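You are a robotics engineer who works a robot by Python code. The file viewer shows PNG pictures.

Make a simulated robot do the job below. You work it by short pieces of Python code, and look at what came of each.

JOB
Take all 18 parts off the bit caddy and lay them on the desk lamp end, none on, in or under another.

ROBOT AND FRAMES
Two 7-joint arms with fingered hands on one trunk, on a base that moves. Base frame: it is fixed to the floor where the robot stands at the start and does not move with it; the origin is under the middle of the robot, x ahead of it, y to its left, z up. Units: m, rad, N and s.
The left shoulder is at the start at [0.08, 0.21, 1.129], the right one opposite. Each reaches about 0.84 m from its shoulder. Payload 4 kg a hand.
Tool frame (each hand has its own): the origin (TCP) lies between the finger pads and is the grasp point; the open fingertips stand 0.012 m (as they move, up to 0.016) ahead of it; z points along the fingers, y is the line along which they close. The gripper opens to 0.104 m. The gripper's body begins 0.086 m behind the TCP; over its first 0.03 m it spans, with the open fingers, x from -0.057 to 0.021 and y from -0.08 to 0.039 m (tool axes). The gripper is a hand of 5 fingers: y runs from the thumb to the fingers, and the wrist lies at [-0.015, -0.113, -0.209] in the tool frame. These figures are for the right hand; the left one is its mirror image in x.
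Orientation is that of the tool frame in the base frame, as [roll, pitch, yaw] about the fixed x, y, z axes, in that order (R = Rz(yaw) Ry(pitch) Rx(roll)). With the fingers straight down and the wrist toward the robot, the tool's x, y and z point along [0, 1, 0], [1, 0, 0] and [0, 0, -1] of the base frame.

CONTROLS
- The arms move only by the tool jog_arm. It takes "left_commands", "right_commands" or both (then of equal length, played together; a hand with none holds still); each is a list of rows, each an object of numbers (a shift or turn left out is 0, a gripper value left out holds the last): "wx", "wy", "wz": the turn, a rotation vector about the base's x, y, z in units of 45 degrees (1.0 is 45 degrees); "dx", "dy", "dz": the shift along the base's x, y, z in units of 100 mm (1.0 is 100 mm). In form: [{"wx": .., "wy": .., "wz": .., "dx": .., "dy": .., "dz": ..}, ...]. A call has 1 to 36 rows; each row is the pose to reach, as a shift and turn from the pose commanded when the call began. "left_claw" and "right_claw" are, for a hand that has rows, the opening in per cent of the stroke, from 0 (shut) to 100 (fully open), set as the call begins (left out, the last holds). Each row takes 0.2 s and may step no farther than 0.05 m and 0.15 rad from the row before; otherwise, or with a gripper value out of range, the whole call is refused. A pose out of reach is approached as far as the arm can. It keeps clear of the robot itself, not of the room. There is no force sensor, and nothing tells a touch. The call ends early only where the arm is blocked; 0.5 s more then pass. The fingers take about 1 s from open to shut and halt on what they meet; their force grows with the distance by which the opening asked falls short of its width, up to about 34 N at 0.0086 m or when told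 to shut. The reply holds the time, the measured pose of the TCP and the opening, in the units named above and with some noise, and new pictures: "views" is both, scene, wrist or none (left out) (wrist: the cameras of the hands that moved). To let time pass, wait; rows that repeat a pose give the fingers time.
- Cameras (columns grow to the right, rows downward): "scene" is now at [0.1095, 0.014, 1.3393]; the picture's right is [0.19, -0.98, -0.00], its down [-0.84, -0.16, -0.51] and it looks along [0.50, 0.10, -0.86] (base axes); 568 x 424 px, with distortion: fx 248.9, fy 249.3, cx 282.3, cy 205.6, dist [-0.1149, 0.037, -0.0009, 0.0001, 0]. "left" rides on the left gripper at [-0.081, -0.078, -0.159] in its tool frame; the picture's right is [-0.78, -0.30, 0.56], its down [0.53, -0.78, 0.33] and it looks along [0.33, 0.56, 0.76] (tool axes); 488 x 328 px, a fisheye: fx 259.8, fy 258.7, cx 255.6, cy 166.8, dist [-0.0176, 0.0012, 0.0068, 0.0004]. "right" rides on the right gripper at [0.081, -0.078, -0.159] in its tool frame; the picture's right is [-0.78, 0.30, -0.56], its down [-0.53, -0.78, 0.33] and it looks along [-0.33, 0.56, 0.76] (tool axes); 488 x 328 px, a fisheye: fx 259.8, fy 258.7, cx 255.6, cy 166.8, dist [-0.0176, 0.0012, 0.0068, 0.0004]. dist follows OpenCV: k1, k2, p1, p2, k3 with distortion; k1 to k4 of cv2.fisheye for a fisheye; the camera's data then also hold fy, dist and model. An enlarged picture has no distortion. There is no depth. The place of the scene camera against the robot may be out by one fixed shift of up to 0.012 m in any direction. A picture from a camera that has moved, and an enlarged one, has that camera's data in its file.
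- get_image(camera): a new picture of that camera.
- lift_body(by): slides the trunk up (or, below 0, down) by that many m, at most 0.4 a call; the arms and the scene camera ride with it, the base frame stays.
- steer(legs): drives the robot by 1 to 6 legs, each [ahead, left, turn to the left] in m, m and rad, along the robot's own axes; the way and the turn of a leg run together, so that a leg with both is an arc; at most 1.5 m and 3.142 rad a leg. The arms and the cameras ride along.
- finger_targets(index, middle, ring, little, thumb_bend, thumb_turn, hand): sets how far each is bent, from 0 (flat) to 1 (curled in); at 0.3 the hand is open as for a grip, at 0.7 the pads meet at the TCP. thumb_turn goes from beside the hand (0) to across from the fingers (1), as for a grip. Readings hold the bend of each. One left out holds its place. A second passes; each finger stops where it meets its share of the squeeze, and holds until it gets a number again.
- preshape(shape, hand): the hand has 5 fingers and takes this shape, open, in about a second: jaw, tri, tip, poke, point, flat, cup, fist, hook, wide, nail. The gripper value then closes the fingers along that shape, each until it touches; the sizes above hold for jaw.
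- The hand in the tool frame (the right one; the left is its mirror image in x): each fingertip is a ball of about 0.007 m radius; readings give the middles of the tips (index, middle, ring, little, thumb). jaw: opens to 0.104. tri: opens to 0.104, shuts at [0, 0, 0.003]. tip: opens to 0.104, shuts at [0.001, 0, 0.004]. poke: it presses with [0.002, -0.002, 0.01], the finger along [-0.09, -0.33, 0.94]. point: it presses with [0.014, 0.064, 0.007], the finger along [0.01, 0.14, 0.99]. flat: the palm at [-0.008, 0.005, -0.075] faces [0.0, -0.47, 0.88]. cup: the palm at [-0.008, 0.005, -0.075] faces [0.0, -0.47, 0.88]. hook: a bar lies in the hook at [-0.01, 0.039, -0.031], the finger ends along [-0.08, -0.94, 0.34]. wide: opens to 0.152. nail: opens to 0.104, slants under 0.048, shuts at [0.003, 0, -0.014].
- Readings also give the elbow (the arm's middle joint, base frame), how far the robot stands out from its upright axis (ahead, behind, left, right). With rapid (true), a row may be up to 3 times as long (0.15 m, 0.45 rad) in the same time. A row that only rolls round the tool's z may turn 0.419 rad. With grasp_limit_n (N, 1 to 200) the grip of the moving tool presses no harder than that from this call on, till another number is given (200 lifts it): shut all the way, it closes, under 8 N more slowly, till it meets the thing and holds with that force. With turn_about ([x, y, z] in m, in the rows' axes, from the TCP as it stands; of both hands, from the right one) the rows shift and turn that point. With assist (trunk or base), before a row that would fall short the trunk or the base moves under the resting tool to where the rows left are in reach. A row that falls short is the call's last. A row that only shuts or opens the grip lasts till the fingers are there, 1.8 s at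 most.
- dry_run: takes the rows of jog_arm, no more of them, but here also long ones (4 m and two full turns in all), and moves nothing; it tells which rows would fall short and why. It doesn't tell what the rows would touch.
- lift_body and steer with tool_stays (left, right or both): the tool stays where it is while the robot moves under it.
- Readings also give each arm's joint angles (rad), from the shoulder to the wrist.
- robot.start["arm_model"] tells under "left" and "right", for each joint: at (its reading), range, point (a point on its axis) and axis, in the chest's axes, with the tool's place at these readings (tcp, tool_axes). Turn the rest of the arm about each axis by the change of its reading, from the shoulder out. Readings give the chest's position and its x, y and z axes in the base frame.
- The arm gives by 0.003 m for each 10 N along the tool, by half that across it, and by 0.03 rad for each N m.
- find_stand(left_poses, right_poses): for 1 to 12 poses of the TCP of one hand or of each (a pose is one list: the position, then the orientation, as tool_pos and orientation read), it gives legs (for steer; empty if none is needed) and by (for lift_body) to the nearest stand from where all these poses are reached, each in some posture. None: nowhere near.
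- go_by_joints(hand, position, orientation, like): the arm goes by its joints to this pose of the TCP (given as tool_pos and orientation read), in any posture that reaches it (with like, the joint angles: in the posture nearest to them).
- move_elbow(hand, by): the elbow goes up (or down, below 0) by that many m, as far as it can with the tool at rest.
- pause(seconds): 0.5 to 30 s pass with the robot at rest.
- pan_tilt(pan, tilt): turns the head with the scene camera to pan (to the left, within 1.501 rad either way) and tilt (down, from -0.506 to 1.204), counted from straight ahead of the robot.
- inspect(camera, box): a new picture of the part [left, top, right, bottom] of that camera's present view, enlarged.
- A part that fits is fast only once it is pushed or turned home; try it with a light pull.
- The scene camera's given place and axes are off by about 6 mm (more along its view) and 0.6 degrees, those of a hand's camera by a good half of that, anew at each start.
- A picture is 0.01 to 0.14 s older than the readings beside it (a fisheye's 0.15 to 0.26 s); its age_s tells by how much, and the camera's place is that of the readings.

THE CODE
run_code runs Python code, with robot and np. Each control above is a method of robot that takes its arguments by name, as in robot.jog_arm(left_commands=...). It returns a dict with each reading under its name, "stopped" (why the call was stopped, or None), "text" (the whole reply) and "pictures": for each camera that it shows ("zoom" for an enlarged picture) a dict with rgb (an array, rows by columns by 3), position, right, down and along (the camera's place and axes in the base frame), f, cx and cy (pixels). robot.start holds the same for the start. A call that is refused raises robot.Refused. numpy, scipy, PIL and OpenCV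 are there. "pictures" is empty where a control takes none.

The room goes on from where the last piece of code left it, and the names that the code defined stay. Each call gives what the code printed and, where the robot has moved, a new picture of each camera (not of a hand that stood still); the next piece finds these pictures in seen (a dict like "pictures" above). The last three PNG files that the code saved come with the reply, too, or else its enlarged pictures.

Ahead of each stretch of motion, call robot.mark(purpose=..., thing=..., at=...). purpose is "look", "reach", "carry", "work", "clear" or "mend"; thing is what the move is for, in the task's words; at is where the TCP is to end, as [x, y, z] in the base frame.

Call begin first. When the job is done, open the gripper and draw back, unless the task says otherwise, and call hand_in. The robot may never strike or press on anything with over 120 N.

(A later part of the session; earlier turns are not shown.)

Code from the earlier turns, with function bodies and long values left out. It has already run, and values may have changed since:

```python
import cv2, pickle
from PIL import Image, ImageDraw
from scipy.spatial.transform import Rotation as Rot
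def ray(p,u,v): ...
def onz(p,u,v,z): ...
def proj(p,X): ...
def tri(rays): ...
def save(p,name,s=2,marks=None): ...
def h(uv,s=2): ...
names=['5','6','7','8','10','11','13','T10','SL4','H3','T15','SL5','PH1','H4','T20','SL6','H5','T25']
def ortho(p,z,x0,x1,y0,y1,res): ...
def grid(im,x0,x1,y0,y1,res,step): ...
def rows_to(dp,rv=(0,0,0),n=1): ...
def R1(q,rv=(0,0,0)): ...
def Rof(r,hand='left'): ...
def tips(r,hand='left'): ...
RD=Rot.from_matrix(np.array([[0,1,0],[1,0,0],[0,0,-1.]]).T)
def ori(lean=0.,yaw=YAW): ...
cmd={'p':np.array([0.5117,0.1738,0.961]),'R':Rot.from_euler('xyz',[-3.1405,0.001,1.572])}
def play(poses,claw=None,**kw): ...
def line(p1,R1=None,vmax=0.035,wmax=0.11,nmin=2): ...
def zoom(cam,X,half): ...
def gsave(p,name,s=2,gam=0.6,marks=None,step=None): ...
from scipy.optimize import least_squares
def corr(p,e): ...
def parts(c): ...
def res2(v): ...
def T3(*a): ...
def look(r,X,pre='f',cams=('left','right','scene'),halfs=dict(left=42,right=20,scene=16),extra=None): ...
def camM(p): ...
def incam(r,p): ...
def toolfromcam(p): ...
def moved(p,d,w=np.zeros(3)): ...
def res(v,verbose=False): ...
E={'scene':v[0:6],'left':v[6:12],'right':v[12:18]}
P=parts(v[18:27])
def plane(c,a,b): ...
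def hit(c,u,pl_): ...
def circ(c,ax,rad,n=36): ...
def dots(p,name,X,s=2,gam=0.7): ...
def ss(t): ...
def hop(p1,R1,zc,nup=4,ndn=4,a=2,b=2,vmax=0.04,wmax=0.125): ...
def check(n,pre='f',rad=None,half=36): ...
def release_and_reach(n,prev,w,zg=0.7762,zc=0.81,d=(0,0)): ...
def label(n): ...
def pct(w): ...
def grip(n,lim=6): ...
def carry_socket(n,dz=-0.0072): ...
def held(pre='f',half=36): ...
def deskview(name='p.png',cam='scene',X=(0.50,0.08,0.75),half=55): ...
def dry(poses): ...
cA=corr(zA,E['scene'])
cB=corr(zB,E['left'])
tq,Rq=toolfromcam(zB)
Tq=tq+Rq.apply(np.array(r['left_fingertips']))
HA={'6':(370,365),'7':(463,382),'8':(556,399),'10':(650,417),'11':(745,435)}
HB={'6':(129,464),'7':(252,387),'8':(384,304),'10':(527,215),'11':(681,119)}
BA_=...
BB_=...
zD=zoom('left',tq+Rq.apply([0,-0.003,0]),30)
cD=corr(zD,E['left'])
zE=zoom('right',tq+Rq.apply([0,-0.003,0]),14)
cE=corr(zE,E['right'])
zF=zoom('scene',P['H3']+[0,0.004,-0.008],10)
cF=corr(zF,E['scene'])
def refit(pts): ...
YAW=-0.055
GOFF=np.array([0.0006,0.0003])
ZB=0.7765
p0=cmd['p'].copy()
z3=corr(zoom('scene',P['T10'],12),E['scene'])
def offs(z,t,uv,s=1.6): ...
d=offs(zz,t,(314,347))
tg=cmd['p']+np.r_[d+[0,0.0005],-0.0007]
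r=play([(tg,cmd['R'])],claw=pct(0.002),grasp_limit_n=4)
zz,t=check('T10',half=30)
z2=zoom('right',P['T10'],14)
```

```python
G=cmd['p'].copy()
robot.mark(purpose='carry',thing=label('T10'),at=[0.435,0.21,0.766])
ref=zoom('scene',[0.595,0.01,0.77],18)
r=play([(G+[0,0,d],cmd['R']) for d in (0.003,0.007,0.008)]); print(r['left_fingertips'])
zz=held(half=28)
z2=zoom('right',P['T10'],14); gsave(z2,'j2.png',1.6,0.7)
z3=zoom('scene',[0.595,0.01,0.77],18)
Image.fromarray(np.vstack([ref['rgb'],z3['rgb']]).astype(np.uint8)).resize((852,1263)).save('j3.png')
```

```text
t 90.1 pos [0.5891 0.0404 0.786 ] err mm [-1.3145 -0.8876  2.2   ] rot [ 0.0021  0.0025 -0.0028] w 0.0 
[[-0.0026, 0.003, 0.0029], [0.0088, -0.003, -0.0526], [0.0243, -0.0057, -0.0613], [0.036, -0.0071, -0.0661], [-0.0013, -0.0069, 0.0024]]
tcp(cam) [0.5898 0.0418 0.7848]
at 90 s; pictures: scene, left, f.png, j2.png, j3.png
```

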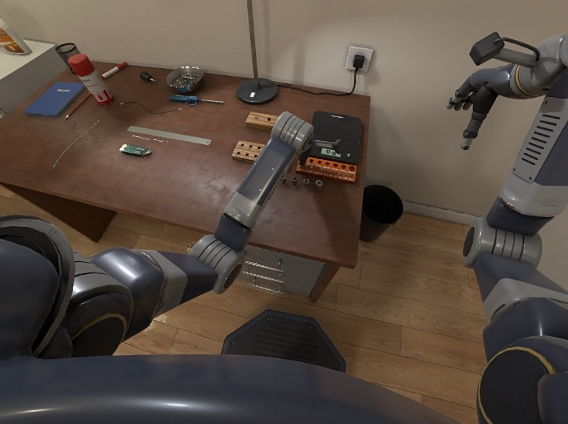

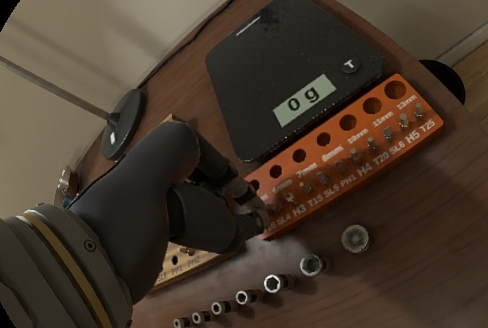

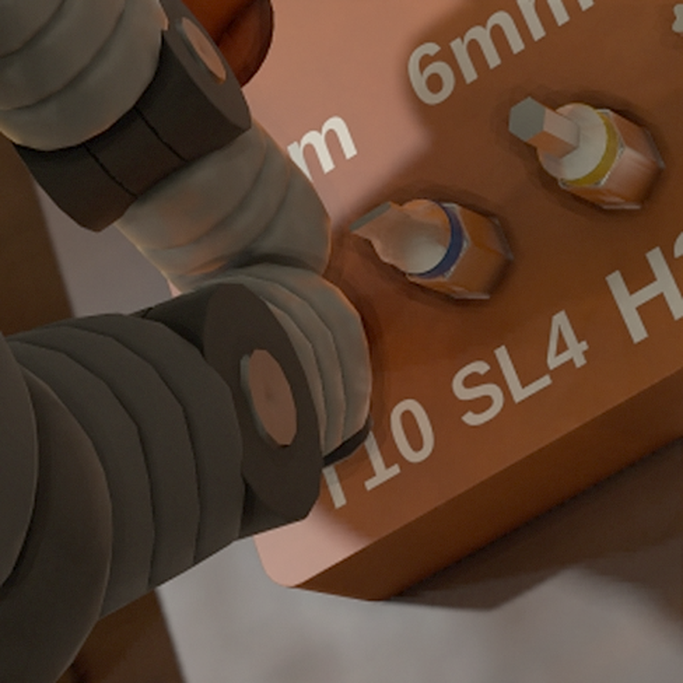

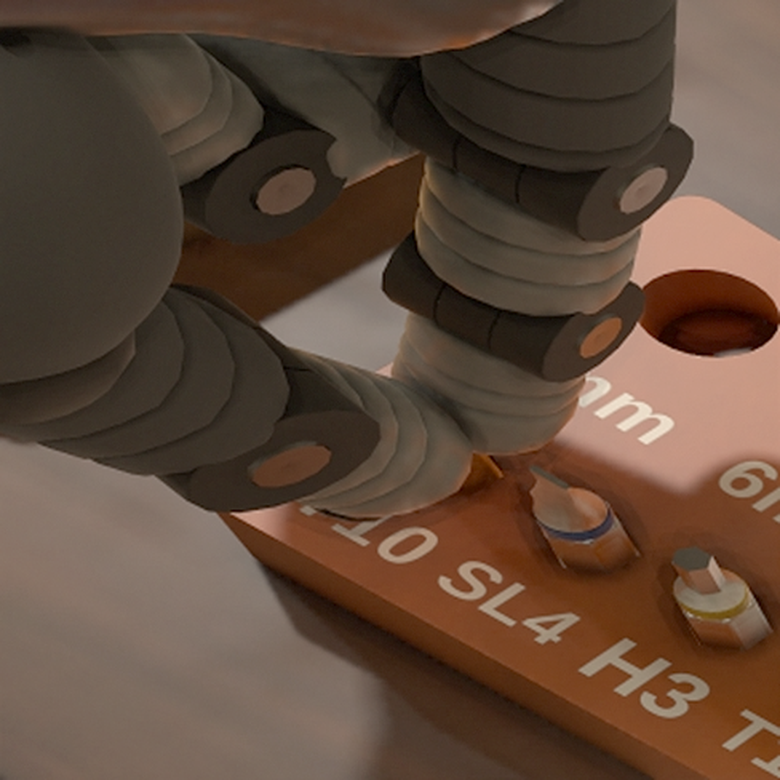

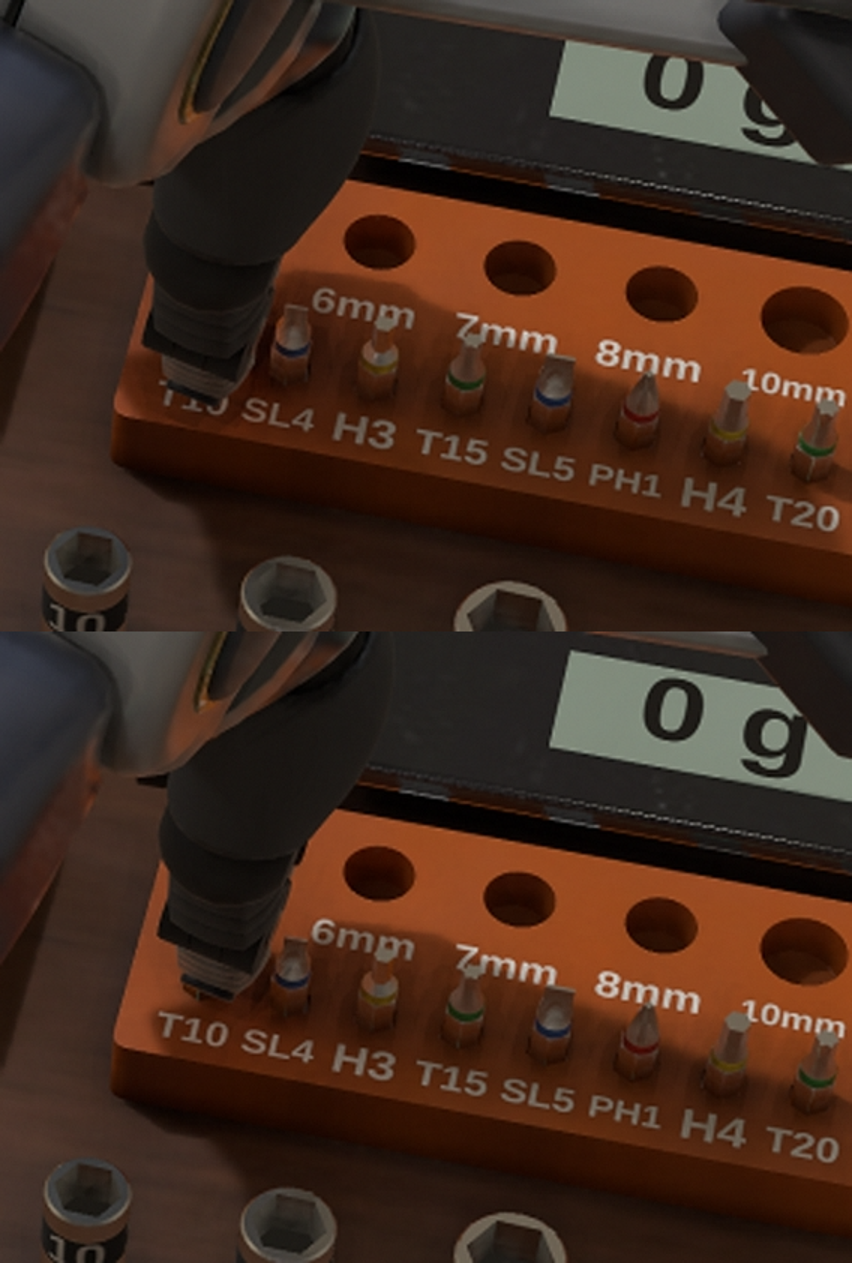

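```python
tg=np.r_[G[:2]+[0.0003,0.0005],0.7722]
robot.mark(purpose='mend',thing=label('T10'),at=[float(x) for x in tg])
p0=cmd['p'].copy()
r=play([(p0+(tg-p0)*b,cmd['R']) for b in (0.0,0.3,0.7,0.93,1,1)],claw=pct(0.014))
print(r['left_fingertips'],r['chest position'])
zz,t=check('T10',half=30)
z2=zoom('right',P['T10'],14); gsave(z2,'j2.png',1.6,0.7)
z3=corr(zoom('scene',P['T10']-[0.01,0,0.01],8),E['scene']); gsave(z3,'j3.png',1.4,0.7)
```

```text
t 92.1 pos [0.5909 0.0427 0.7764] err mm [0.1855 0.9124 4.2   ] rot [ 0.0039 -0.0028 -0.0008] w 0.0137 
[[-0.0011, 0.0146, 0.0044], [0.0093, -0.0027, -0.0469], [0.0257, -0.0071, -0.0564], [0.0358, -0.0085, -0.062], [-0.0003, -0.0155, 0.0028]] [0.002, -0.0005, 1.1286]
tcp(cam) [0.5903 0.042  0.7745] part [0.59   0.0432 0.78  ] diff mm [-0.3279  1.138   5.5491]
at 92 s; pictures: scene, left, f.png, j2.png, j3.png
```

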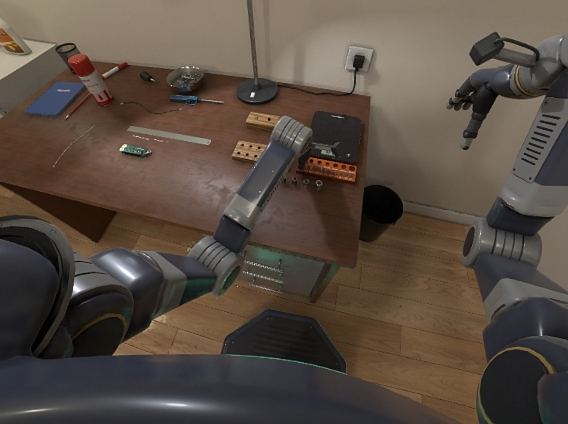

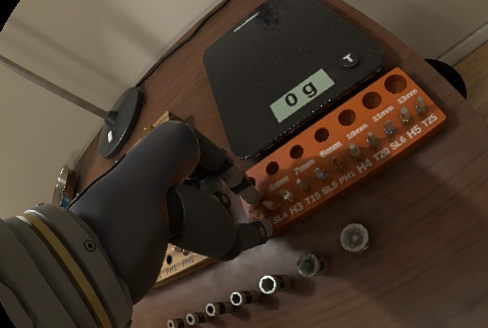

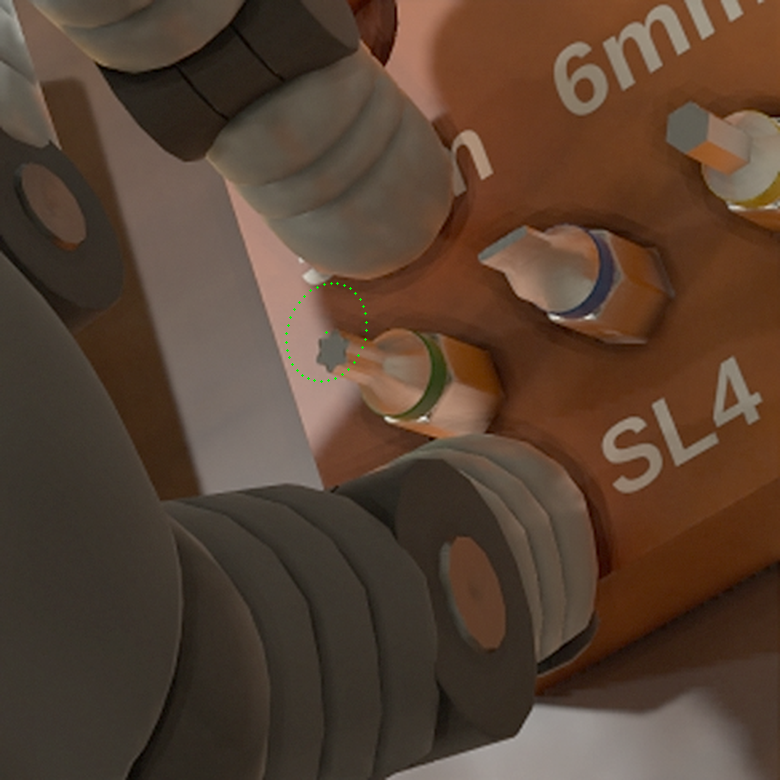

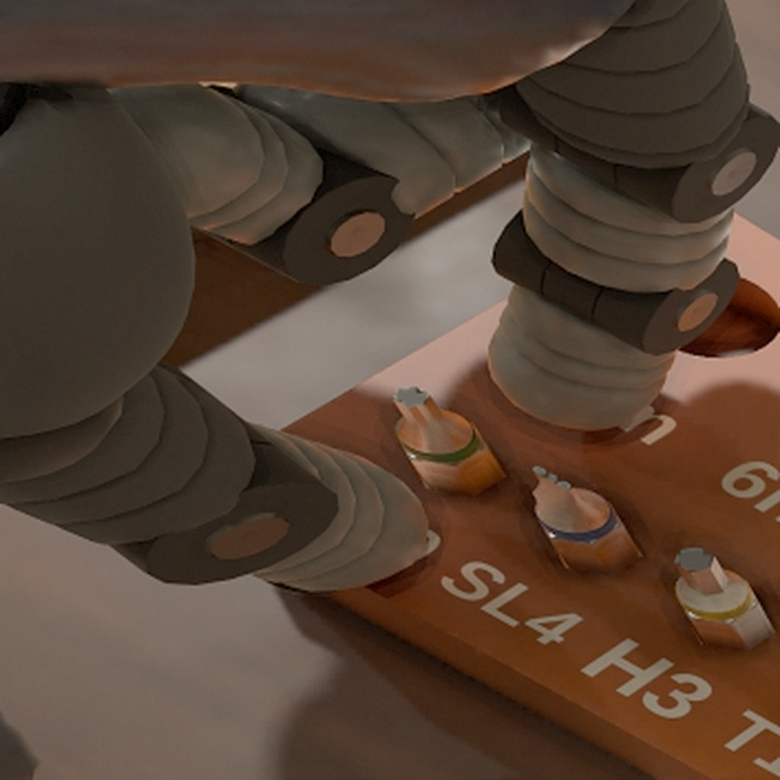

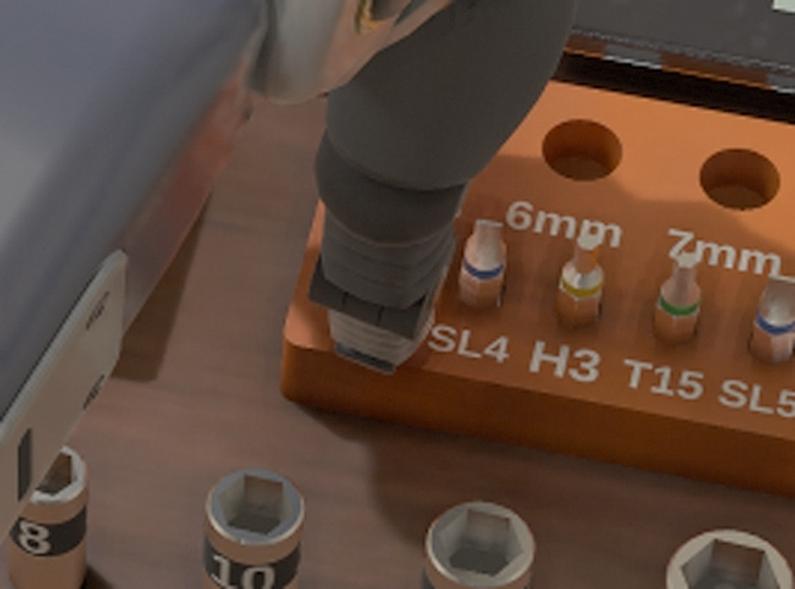

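```python
d=offs(zz,t,(332,351))
r=play([(cmd['p'].copy(),cmd['R'])],claw=0,grasp_limit_n=5); print(r['left_fingertips'],r['left_bend'])
r=robot.pause(seconds=0.5); print(r['clock'],r['left_tool_pos'],r['left_orientation'],r['left_width'],r['left_fingertips'],r['left_bend'])
zz,t=check('T10',half=30)
z2=zoom('right',P['T10'],14); gsave(z2,'j2.png',1.6,0.7)
z3=corr(zoom('scene',P['T10']-[0.01,0,0.01],8),E['scene']); gsave(z3,'j3.png',1.4,0.7)
```

```text
bit - tcp mm [-1.4188  0.1083]
t 92.8 pos [0.5902 0.0421 0.7764] err mm [-0.5145  0.3124  4.2   ] rot [ 0.004  -0.0008 -0.0028] w 0.0032 
[[-0.0008, 0.0094, 0.0039], [0.0093, -0.0027, -0.0469], [0.0257, -0.0071, -0.0564], [0.0358, -0.0085, -0.062], [-0.0003, -0.0116, 0.0025]] [0.67, 0.93, 0.95, 0.96, 0.68, 1.0]
93.3 [0.5909, 0.0429, 0.7769] [3.139, -0.004, 1.515] 0.0013 [[-0.0025, 0.0061, 0.0041], [0.0092, -0.0026, -0.0504], [0.0254, -0.0073, -0.058], [0.0357, -0.0079, -0.0644], [-0.0002, -0.0087, 0.0023]] [0.69, 0.95, 0.97, 0.98, 0.69, 1.0]
tcp(cam) [0.5904 0.0418 0.7746] part [0.59   0.0432 0.78  ] diff mm [-0.428   1.3723  5.3659]
at 93 s; pictures: scene, left, f.png, j2.png, j3.png
```

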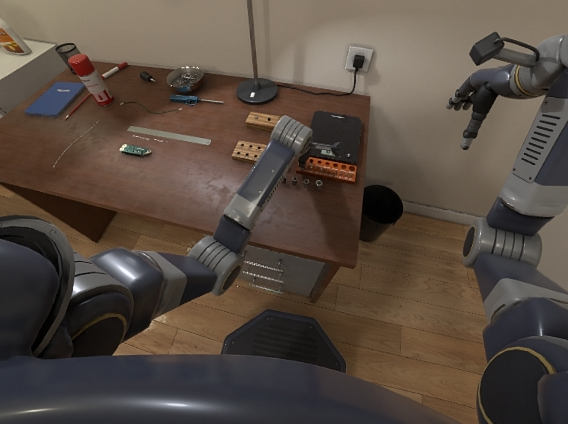

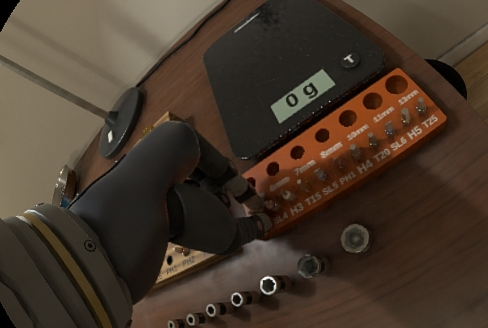

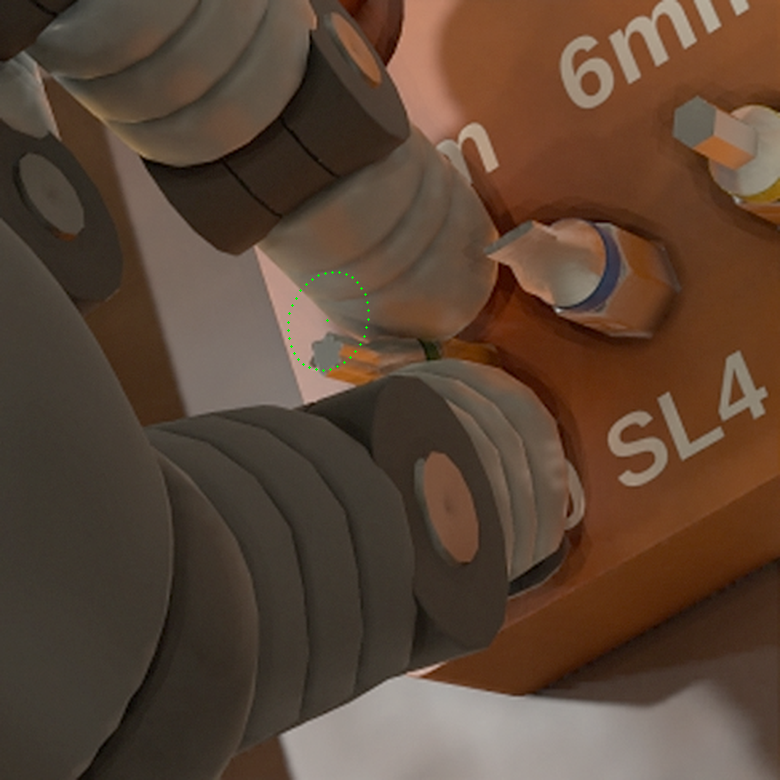

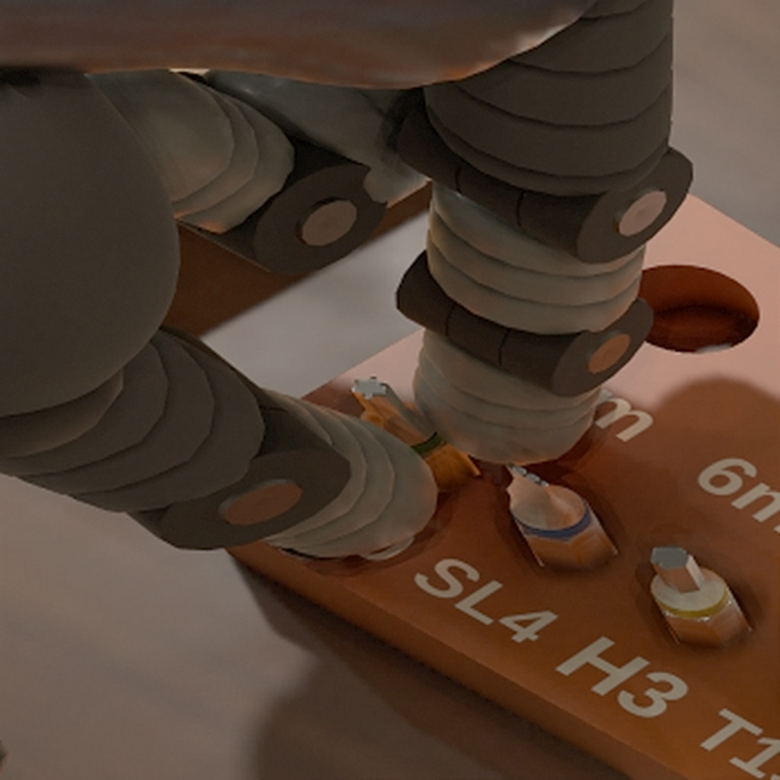

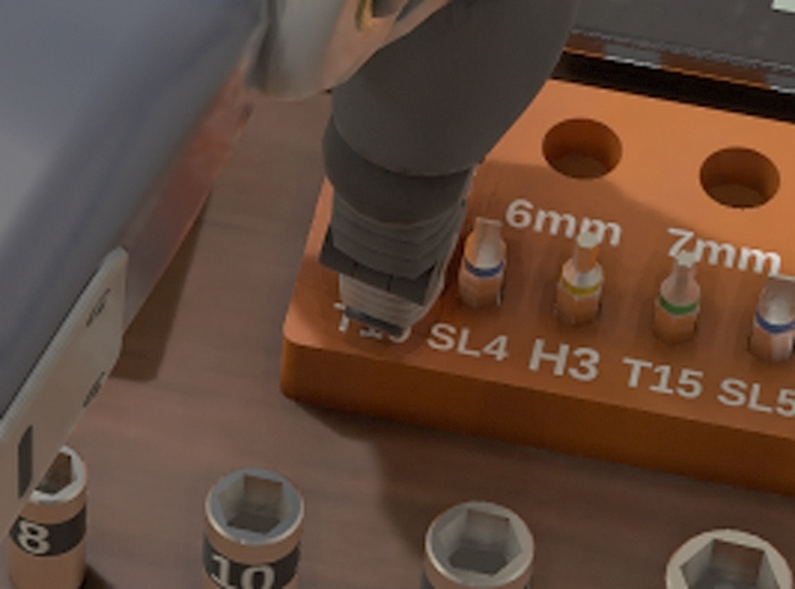

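```python
G=cmd['p'].copy()
robot.mark(purpose='carry',thing=label('T10'),at=[0.435,0.21,0.766])
r=play([(G+[0,0,d],cmd['R']) for d in (0.004,0.009,0.010)]); print(r['left_fingertips'])
zz=held(half=28)
z2=zoom('right',P['T10'],14); gsave(z2,'j2.png',1.6,0.7)
z3=corr(zoom('scene',P['T10']-[0.01,0,0.01],8),E['scene']); gsave(z3,'j3.png',1.4,0.7)
```

```text
t 94.4 pos [0.5892 0.0445 0.7841] err mm [-1.5145  2.7124  1.9   ] rot [ 0.0051  0.0023 -0.0018] w 0.0001 
[[-0.0021, 0.0035, 0.0027], [0.0087, -0.0036, -0.0539], [0.0246, -0.0062, -0.0619], [0.0372, -0.007, -0.0663], [0.0003, -0.0069, 0.0022]]
tcp(cam) [0.5895 0.0434 0.7835]
at 94 s; pictures: scene, left, f.png, j2.png, j3.png
```

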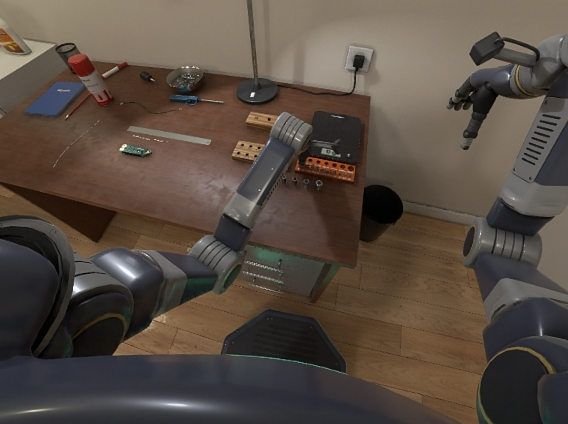

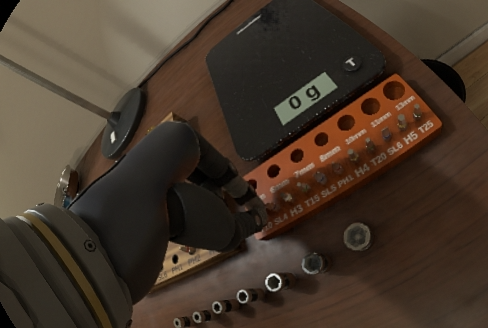

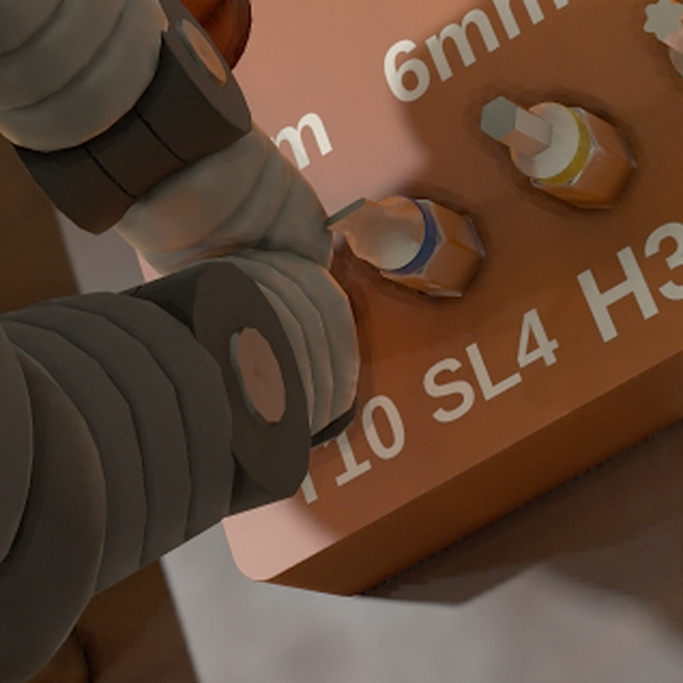

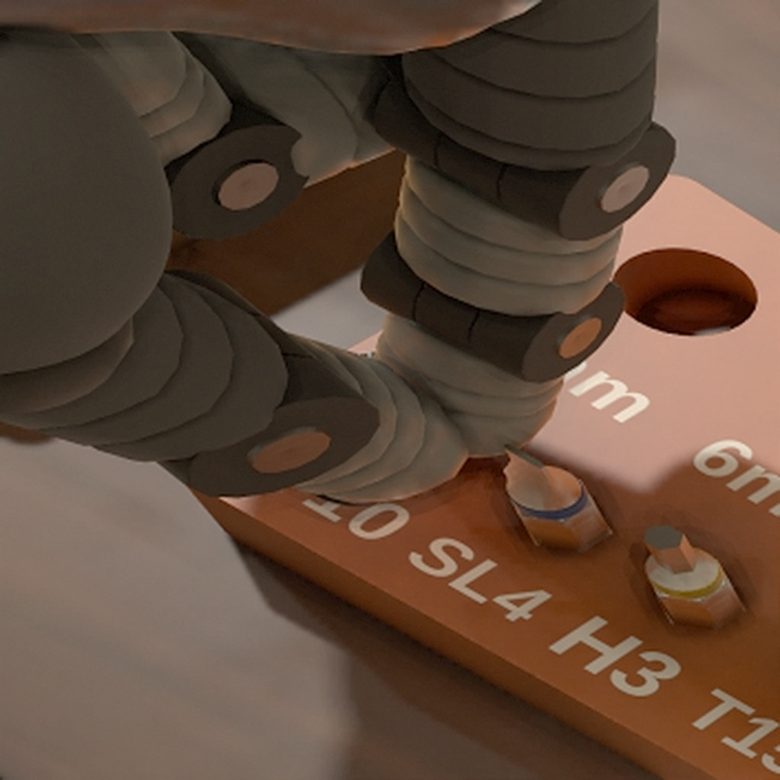

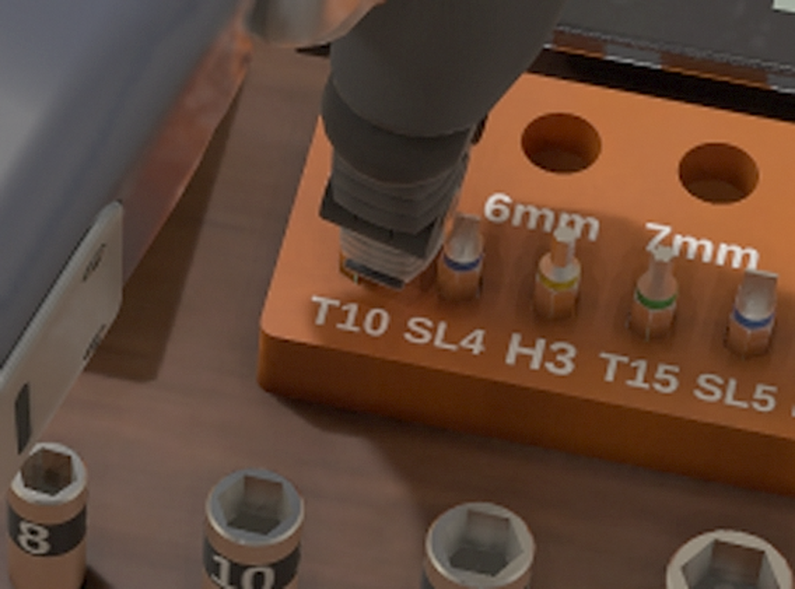

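```python
def caddy_shift(verbose=True):
    """shift and turn of the caddy against picture zA, from the scene camera (features on its top face)"""
    g=robot.get_image(camera='scene'); 
    z=robot.inspect(camera='scene',box=boxA)['pictures']['zoom']; c=corr(z,E['scene'])
    a=(0.555,0.645,-0.135,0.075,0.0004)
    I0=cv2.cvtColor(ortho(cA,0.764,*a),cv2.COLOR_RGB2GRAY).astype(np.float32); I1=cv2.cvtColor(ortho(c,0.764,*a),cv2.COLOR_RGB2GRAY).astype(np.float32)
    out=[]
    for yc in (0.015,-0.01,-0.035,-0.06,-0.085,-0.105):
        xc=0.5745+0.055*(yc+0.03)+0.002
        u=int((a[3]-yc)/a[4]); v_=int((a[1]-xc)/a[4]); tp=I0[v_-11:v_+11,u-28:u+28]
        m=cv2.matchTemplate(I1,tp,cv2.TM_CCOEFF_NORMED); _,s,_,(uu,vv)=cv2.minMaxLoc(m)
        out.append((yc,-(vv+11-v_)*a[4],-(uu+28-u)*a[4],s))
    out=np.array(out)
    if verbose: print(out)
    return out,c
g=robot.get_image(camera='scene')['pictures']['scene']; u,v_=proj(g,[0.60,-0.03,0.77])[0]; boxA=[int(u-36),int(v_-36),int(u+36),int(v_+36)]
PA={n:P[n].copy() for n in names[7:]}
out,c=caddy_shift()
zB2=corr(zoom('left',P['SL5'],75),E['left']); gsave(zB2,'k2.png',2,0.8,proj(zB2,np.array([P[n] for n in names[7:]])))
gsave(c,'k1.png',2,0.8)
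```

```text
[[ 0.015   0.0004  0.0036  0.95  ]
 [-0.01    0.      0.0036  0.9089]
 [-0.035   0.      0.0036  0.9367]
 [-0.06    0.      0.0036  0.9098]
 [-0.085  -0.0004  0.004   0.8953]
 [-0.105  -0.0004  0.004   0.9592]]
at 94 s; pictures: k2.png, k1.png
```

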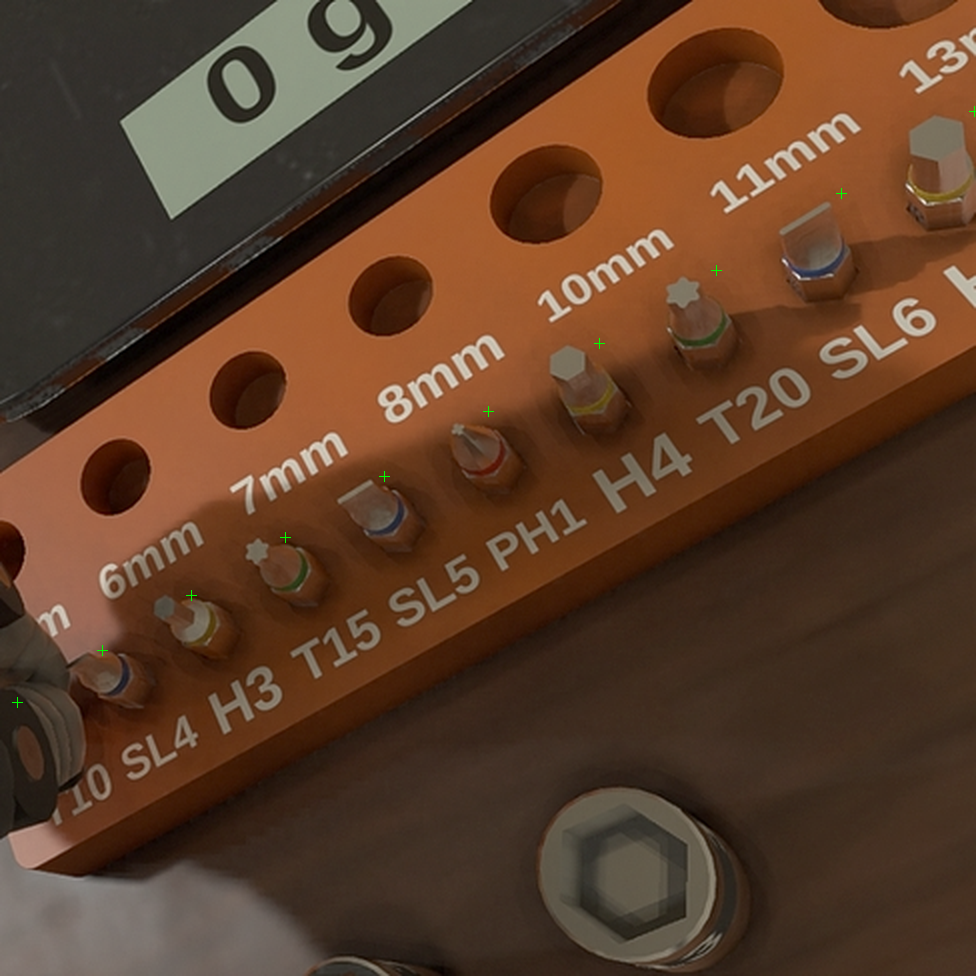

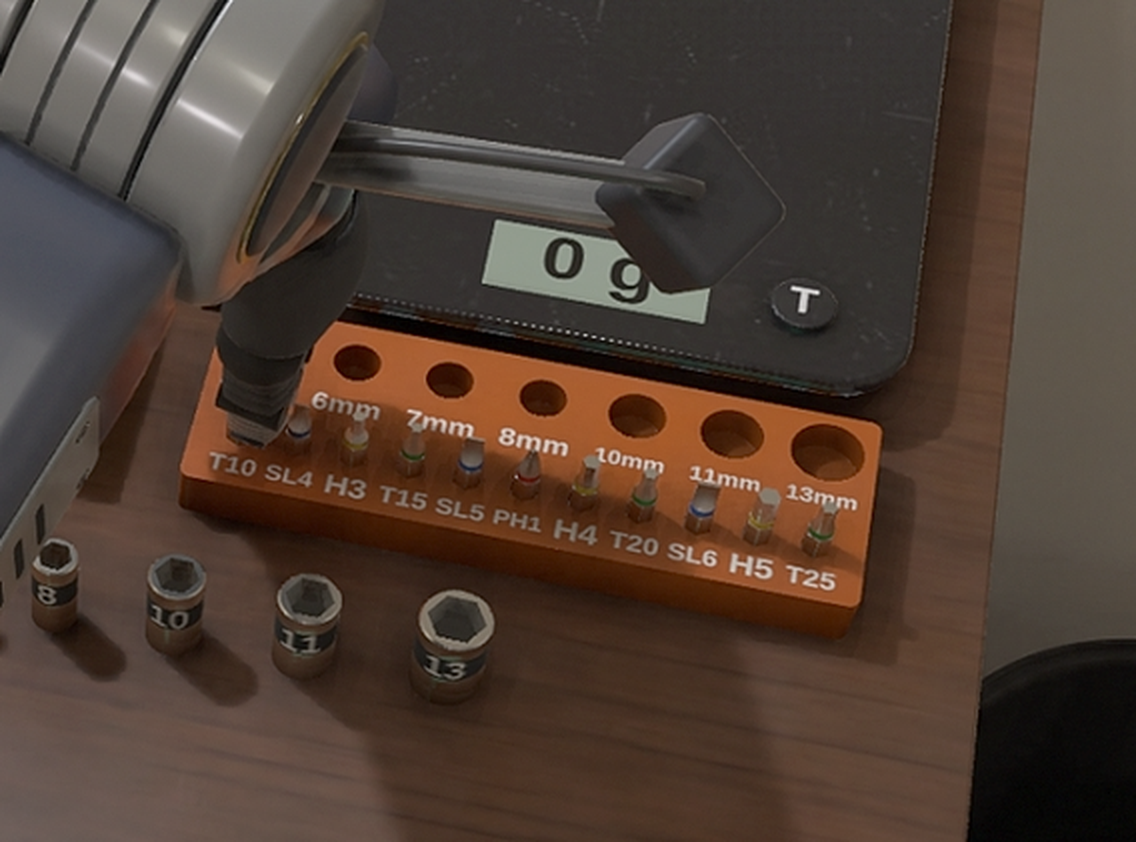

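```python
def update_from(out):
    cx=np.polyfit(out[:,0],out[:,1],1); dy=np.median(out[:,2])
    for n in names[7:]: P[n]=PA[n]+[np.polyval(cx,PA[n][1]),dy+0.0003,0]
update_from(out); print(P['T10'])
BY=-0.52; BP=0.06
def orib(lean=0.,yaw=None,pitch=None):
    return Rot.from_euler('z',BY if yaw is None else yaw)*Rot.from_euler('x',lean)*Rot.from_euler('y',-(BP if pitch is None else pitch))*RD
PINCH=np.array([-0.001,-0.0003,0.003])
def gpose(n,z=0.774,d=(0,0)):
    R=orib(); return np.r_[P[n][:2]-R.apply(PINCH)[:2]+d,z],R
tg,R=gpose('T10',d=(0.0005,-0.0005))
robot.mark(purpose='mend',thing=label('T10'),at=[float(x) for x in tg])
p0,R0=cmd['p'].copy(),cmd['R']; w=(R*R0.inv()).as_rotvec()
poses=[]
for a,b in ((0,0),(0.12,0),(0.35,0),(0.62,0.15),(0.87,0.5),(1,0.85),(1,1),(1,1)):
    poses.append((np.r_[p0[:2]+(tg-p0)[:2]*min(1,a*1.5),p0[2]+(tg-p0)[2]*b],Rot.from_rotvec(w*a)*R0))
r=play(poses,claw=pct(0.014),grasp_limit_n=2); print(r['left_fingertips'],r['chest position'],r['left_joint angles'])
def check2(n,r,pre='f'):
    z=zoom('left',P[n]-[0,0,0.006],28); t,R=toolfromcam(z); z=corr(z,E['left'])
    c=t+R.apply(PINCH); ax=np.array([np.r_[c[:2],zz_] for zz_ in np.arange(0.764,0.7801,0.002)])
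    dots(z,pre+'1.png',np.r_[ax,circ(ax[-1],[0,0,1],0.003)],1.6); print('tcp(cam)',t,'pinch',c,'part',P[n])
    z3=corr(zoom('scene',P[n]-[0.003,0,0.006],8),E['scene']); gsave(z3,pre+'2.png',1.4,0.7,proj(z3,np.r_[tips(r)[[0,4]],[P[n]]]))
    return z,t,R,z3
zz,t,Rt,z3=check2('T10',r)
z2=corr(zoom('right',P['T10'],14),E['right']); gsave(z2,'j2.png',1.6,0.7)
```

```text
[0.5905 0.0471 0.78  ]
t 97.0 pos [0.5905 0.0486 0.7775] err mm [-1.0722  1.2292  3.5   ] rot [-0.001   0.0022 -0.0018] w 0.0134 
[[-0.0009, 0.0138, 0.0038], [0.0091, -0.0031, -0.0465], [0.0247, -0.0067, -0.0555], [0.0362, -0.0082, -0.0616], [-0.0002, -0.0153, 0.0034]] [0.0031, -0.0006, 1.1297] [-0.134, 0.548, -0.105, 1.36, 0.253, -1.222, -0.279]
tcp(cam) [0.5906 0.0484 0.7759] pinch [0.5899 0.0476 0.7729] part [0.5905 0.0471 0.78  ]
at 97 s; pictures: scene, left, f1.png, f2.png, j2.png
```

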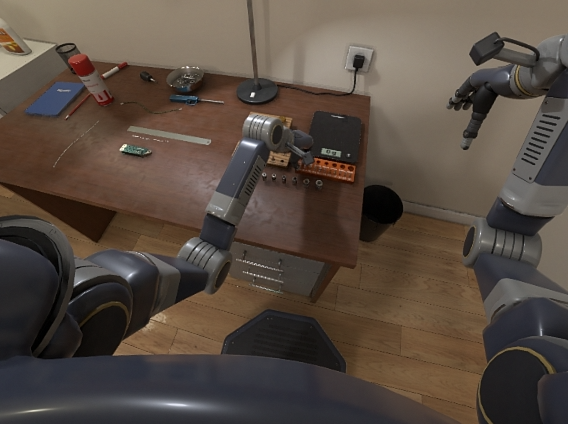

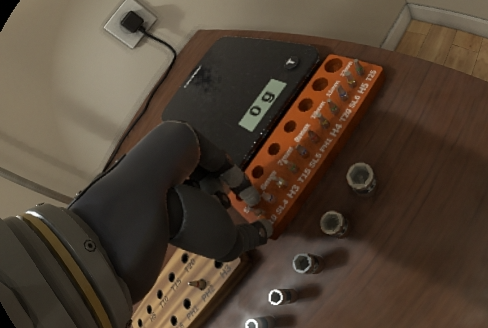

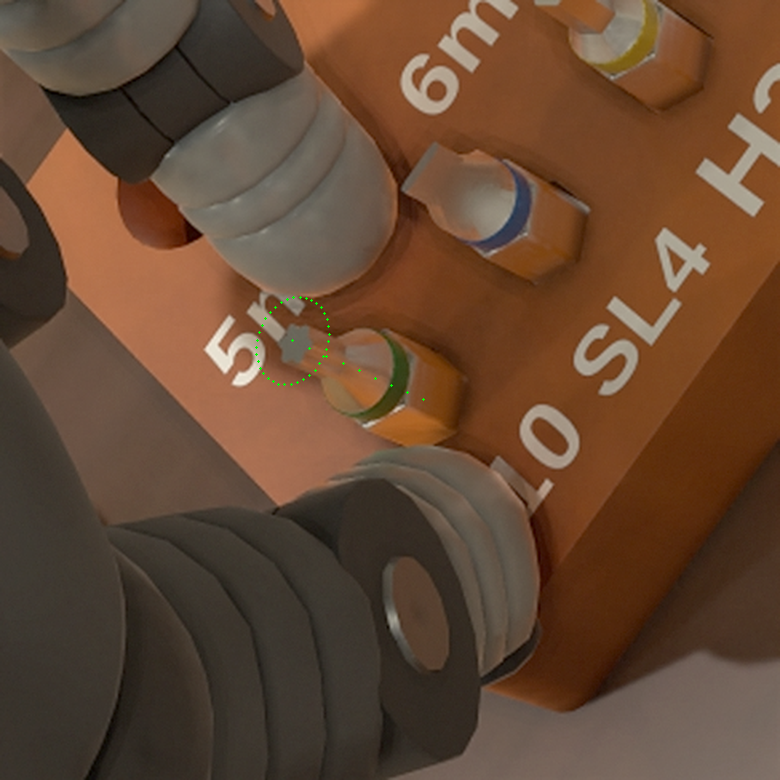

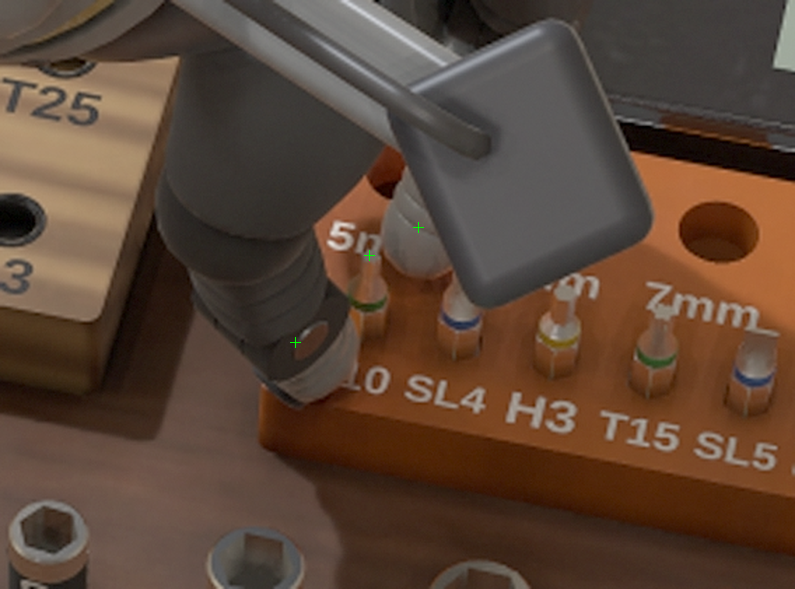

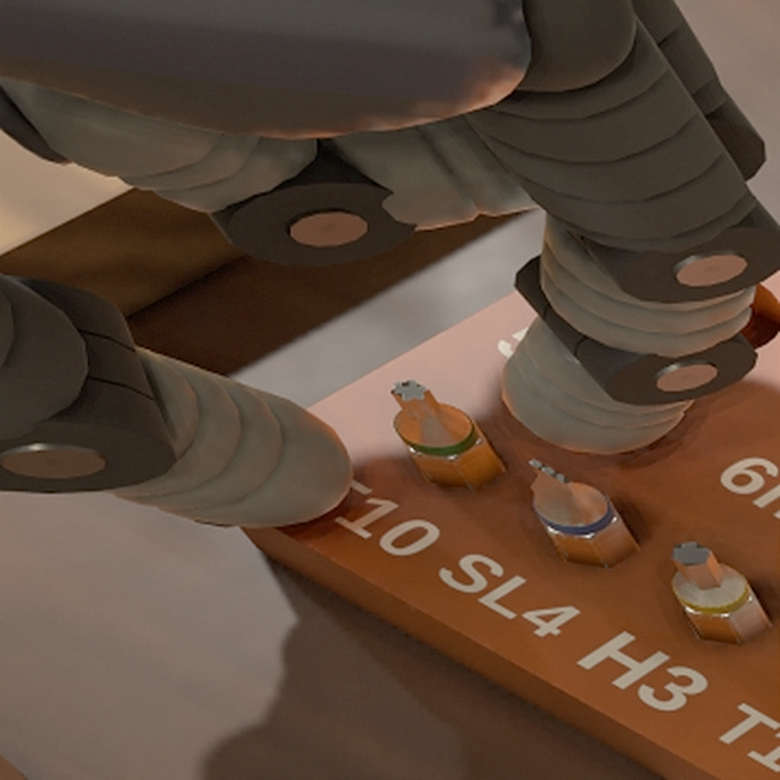

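```python
def shifted(c,uv,s,X):
    o,d=ray(c,*h(uv,s)); e=(X-o)-d*((X-o)@d); q=dict(c); q['position']=np.array(c['position'])+e; print(' cam shift mm',e*1000); return q
X=P['T10']
cams=[(shifted(zz,(296,345),1.6,X),1.6),(shifted(z3,(372,257),1.4,X),1.4),(shifted(z2,(408,389),1.6,X),1.6)]
sil={'index':[[(397,205),(385,255),(350,285),(300,296),(255,287),(220,255)],[(384,228),(390,255),(405,273),(425,279),(450,268)],[(503,385),(515,420),(555,446),(600,453),(650,445),(685,420)]],
'thumb':[[(420,446),(470,456),(510,490),(533,540),(539,590)],[(360,350),(355,375),(338,393)],[(320,420),(348,452),(350,485),(325,513),(280,527)]]}
C={}
for k,i,rad in (('index',0,0.007),('thumb',4,0.0079)):
    def f(x): return np.r_[[np.linalg.norm(np.cross(x[:3]-o,d))-x[3] for (c,s),pts in zip(cams,sil[k]) for o,d in (ray(c,*h(p_,s)) for p_ in pts)],(x[3]-rad)*0.7]
    so=least_squares(f,np.r_[tips(r)[i],rad],x_scale=0.001); C[k]=so.x[:3]
    print(k,so.x,'rms',np.sqrt((so.fun**2).mean()),'by readings',tips(r)[i],'by cam',t+Rt.apply(r['left_fingertips'][i]))
m=(C['index']+C['thumb'])/2; print('mid - bit (tool axes) mm',Rt.inv().apply(m-np.r_[X[:2],m[2]])*1000,'z',m[2], 'line dir',Rt.inv().apply(C['index']-C['thumb']))
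```

```text
cam shift mm [ 0.6479 -0.6729  0.3998]
 cam shift mm [0.0618 0.3953 0.0754]
 cam shift mm [ 0.0115 -0.0876 -0.046 ]
index [0.6023 0.0396 0.7743 0.0072] rms 0.000280393961691728 by readings [0.6022 0.0408 0.7745] by cam [0.6022 0.0406 0.773 ]
thumb [0.577  0.0541 0.7729 0.0077] rms 0.0001465472205448499 by readings [0.5773 0.0559 0.7732] by cam [0.5774 0.0557 0.7716]
mid - bit (tool axes) mm [-0.628  -0.6173 -0.0336] z 0.7735597514620531 line dir [0.     0.0292 0.0004]
at 97 s; pictures: none, as the robot has not moved
```

```python
tg=cmd['p']+cmd['R'].apply([0.0011,0.0004,0])*[1,1,0]+[0,0,-0.001]
r=play([(tg,cmd['R'])])
r=play([(tg,cmd['R'])],claw=0,grasp_limit_n=2); print(r['left_fingertips'],r['left_bend'])
r=robot.pause(seconds=0.5); print(r['clock'],r['left_tool_pos'],r['left_orientation'],r['left_width'],r['left_fingertips'],r['left_bend'])
zz,t,Rt,z3=check2('T10',r)
z2=corr(zoom('right',P['T10'],14),E['right']); gsave(z2,'j2.png',1.6,0.7)
```

```text
t 97.7 pos [0.591  0.0494 0.7766] err mm [-1.4653  1.273   3.6   ] rot [-0.0028  0.0032 -0.0018] w 0.0138 
t 98.8 pos [0.5916 0.0487 0.7774] err mm [-0.8653  0.573   4.4   ] rot [-0.0028  0.0032 -0.0018] w 0.002 
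[[-0.0012, 0.0076, 0.0039], [0.0088, -0.0036, -0.0507], [0.0247, -0.0071, -0.0565], [0.0363, -0.0082, -0.0643], [0.0, -0.011, 0.0031]] [0.68, 0.94, 0.96, 0.97, 0.68, 1.0]
99.3 [0.5916, 0.0487, 0.7774] [3.077, 0.002, 1.049] 0.002 [[-0.0012, 0.0076, 0.0039], [0.0088, -0.0036, -0.0507], [0.0256, -0.0068, -0.0579], [0.037, -0.0085, -0.064], [-0.0007, -0.0102, 0.0033]] [0.68, 0.95, 0.97, 0.98, 0.68, 1.0]
tcp(cam) [0.5932 0.0493 0.7755] pinch [0.5926 0.0485 0.7725] part [0.5905 0.0471 0.78  ]
at 99 s; pictures: scene, left, f1.png, f2.png, j2.png
```

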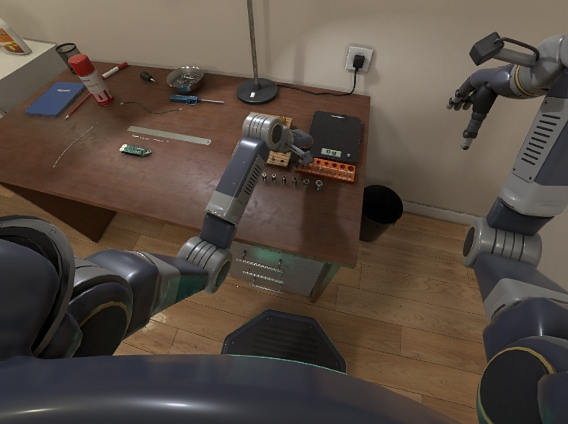

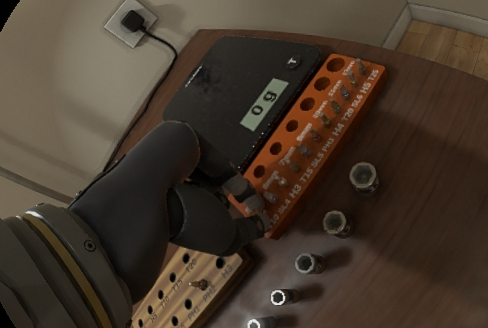

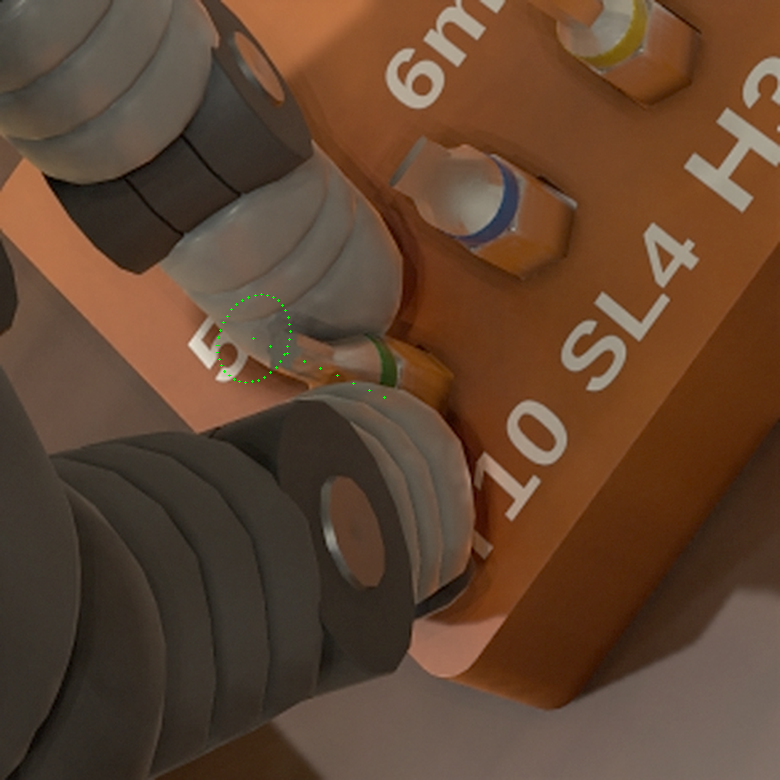

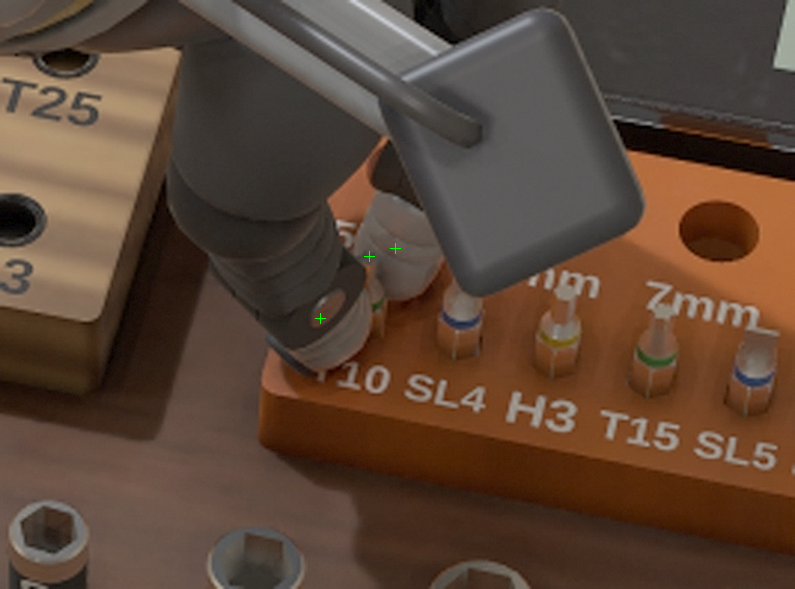

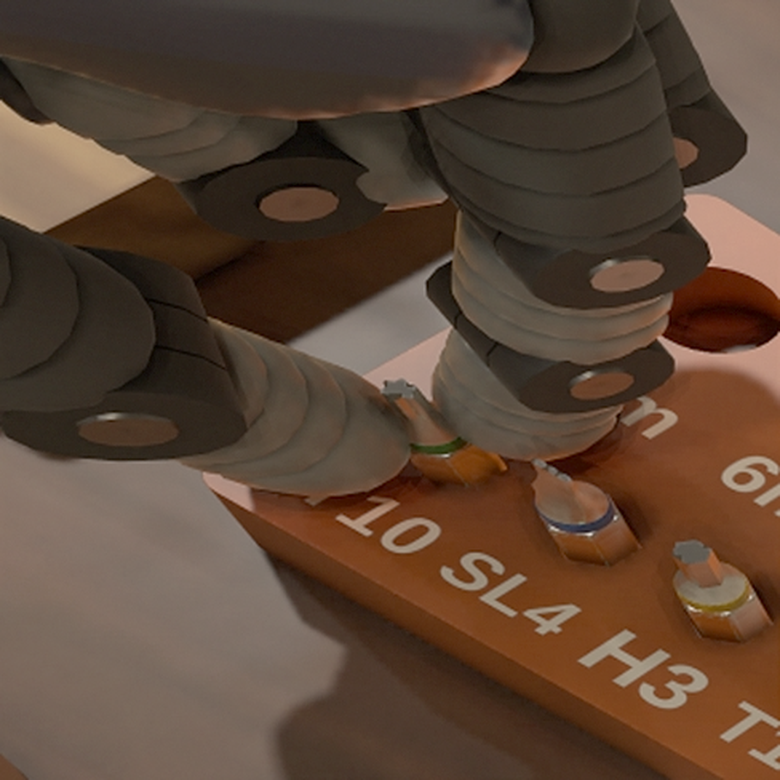

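```python
G=cmd['p'].copy()
robot.mark(purpose='carry',thing=label('T10'),at=[0.435,0.21,0.766])
r=play([(G+[0,0,d],cmd['R']) for d in (0.004,0.009,0.011)]); print(r['left_fingertips'])
zz=held(half=28)
z2=zoom('right',P['T10'],14); gsave(z2,'j2.png',1.6,0.7)
z3=corr(zoom('scene',P['T10']-[0.003,0,0.003],8),E['scene']); gsave(z3,'j3.png',1.4,0.7)
```

```text
t 100.2 pos [0.5923 0.05   0.7843] err mm [-0.1653  1.873   0.3   ] rot [-0.0055  0.0025 -0.0028] w 0.0018 
[[-0.002, 0.005, 0.0038], [0.0094, -0.0028, -0.0514], [0.0252, -0.0067, -0.0598], [0.0371, -0.0075, -0.0649], [-0.0001, -0.0084, 0.0033]]
tcp(cam) [0.5931 0.0496 0.784 ]
at 100 s; pictures: scene, left, f.png, j2.png, j3.png
```

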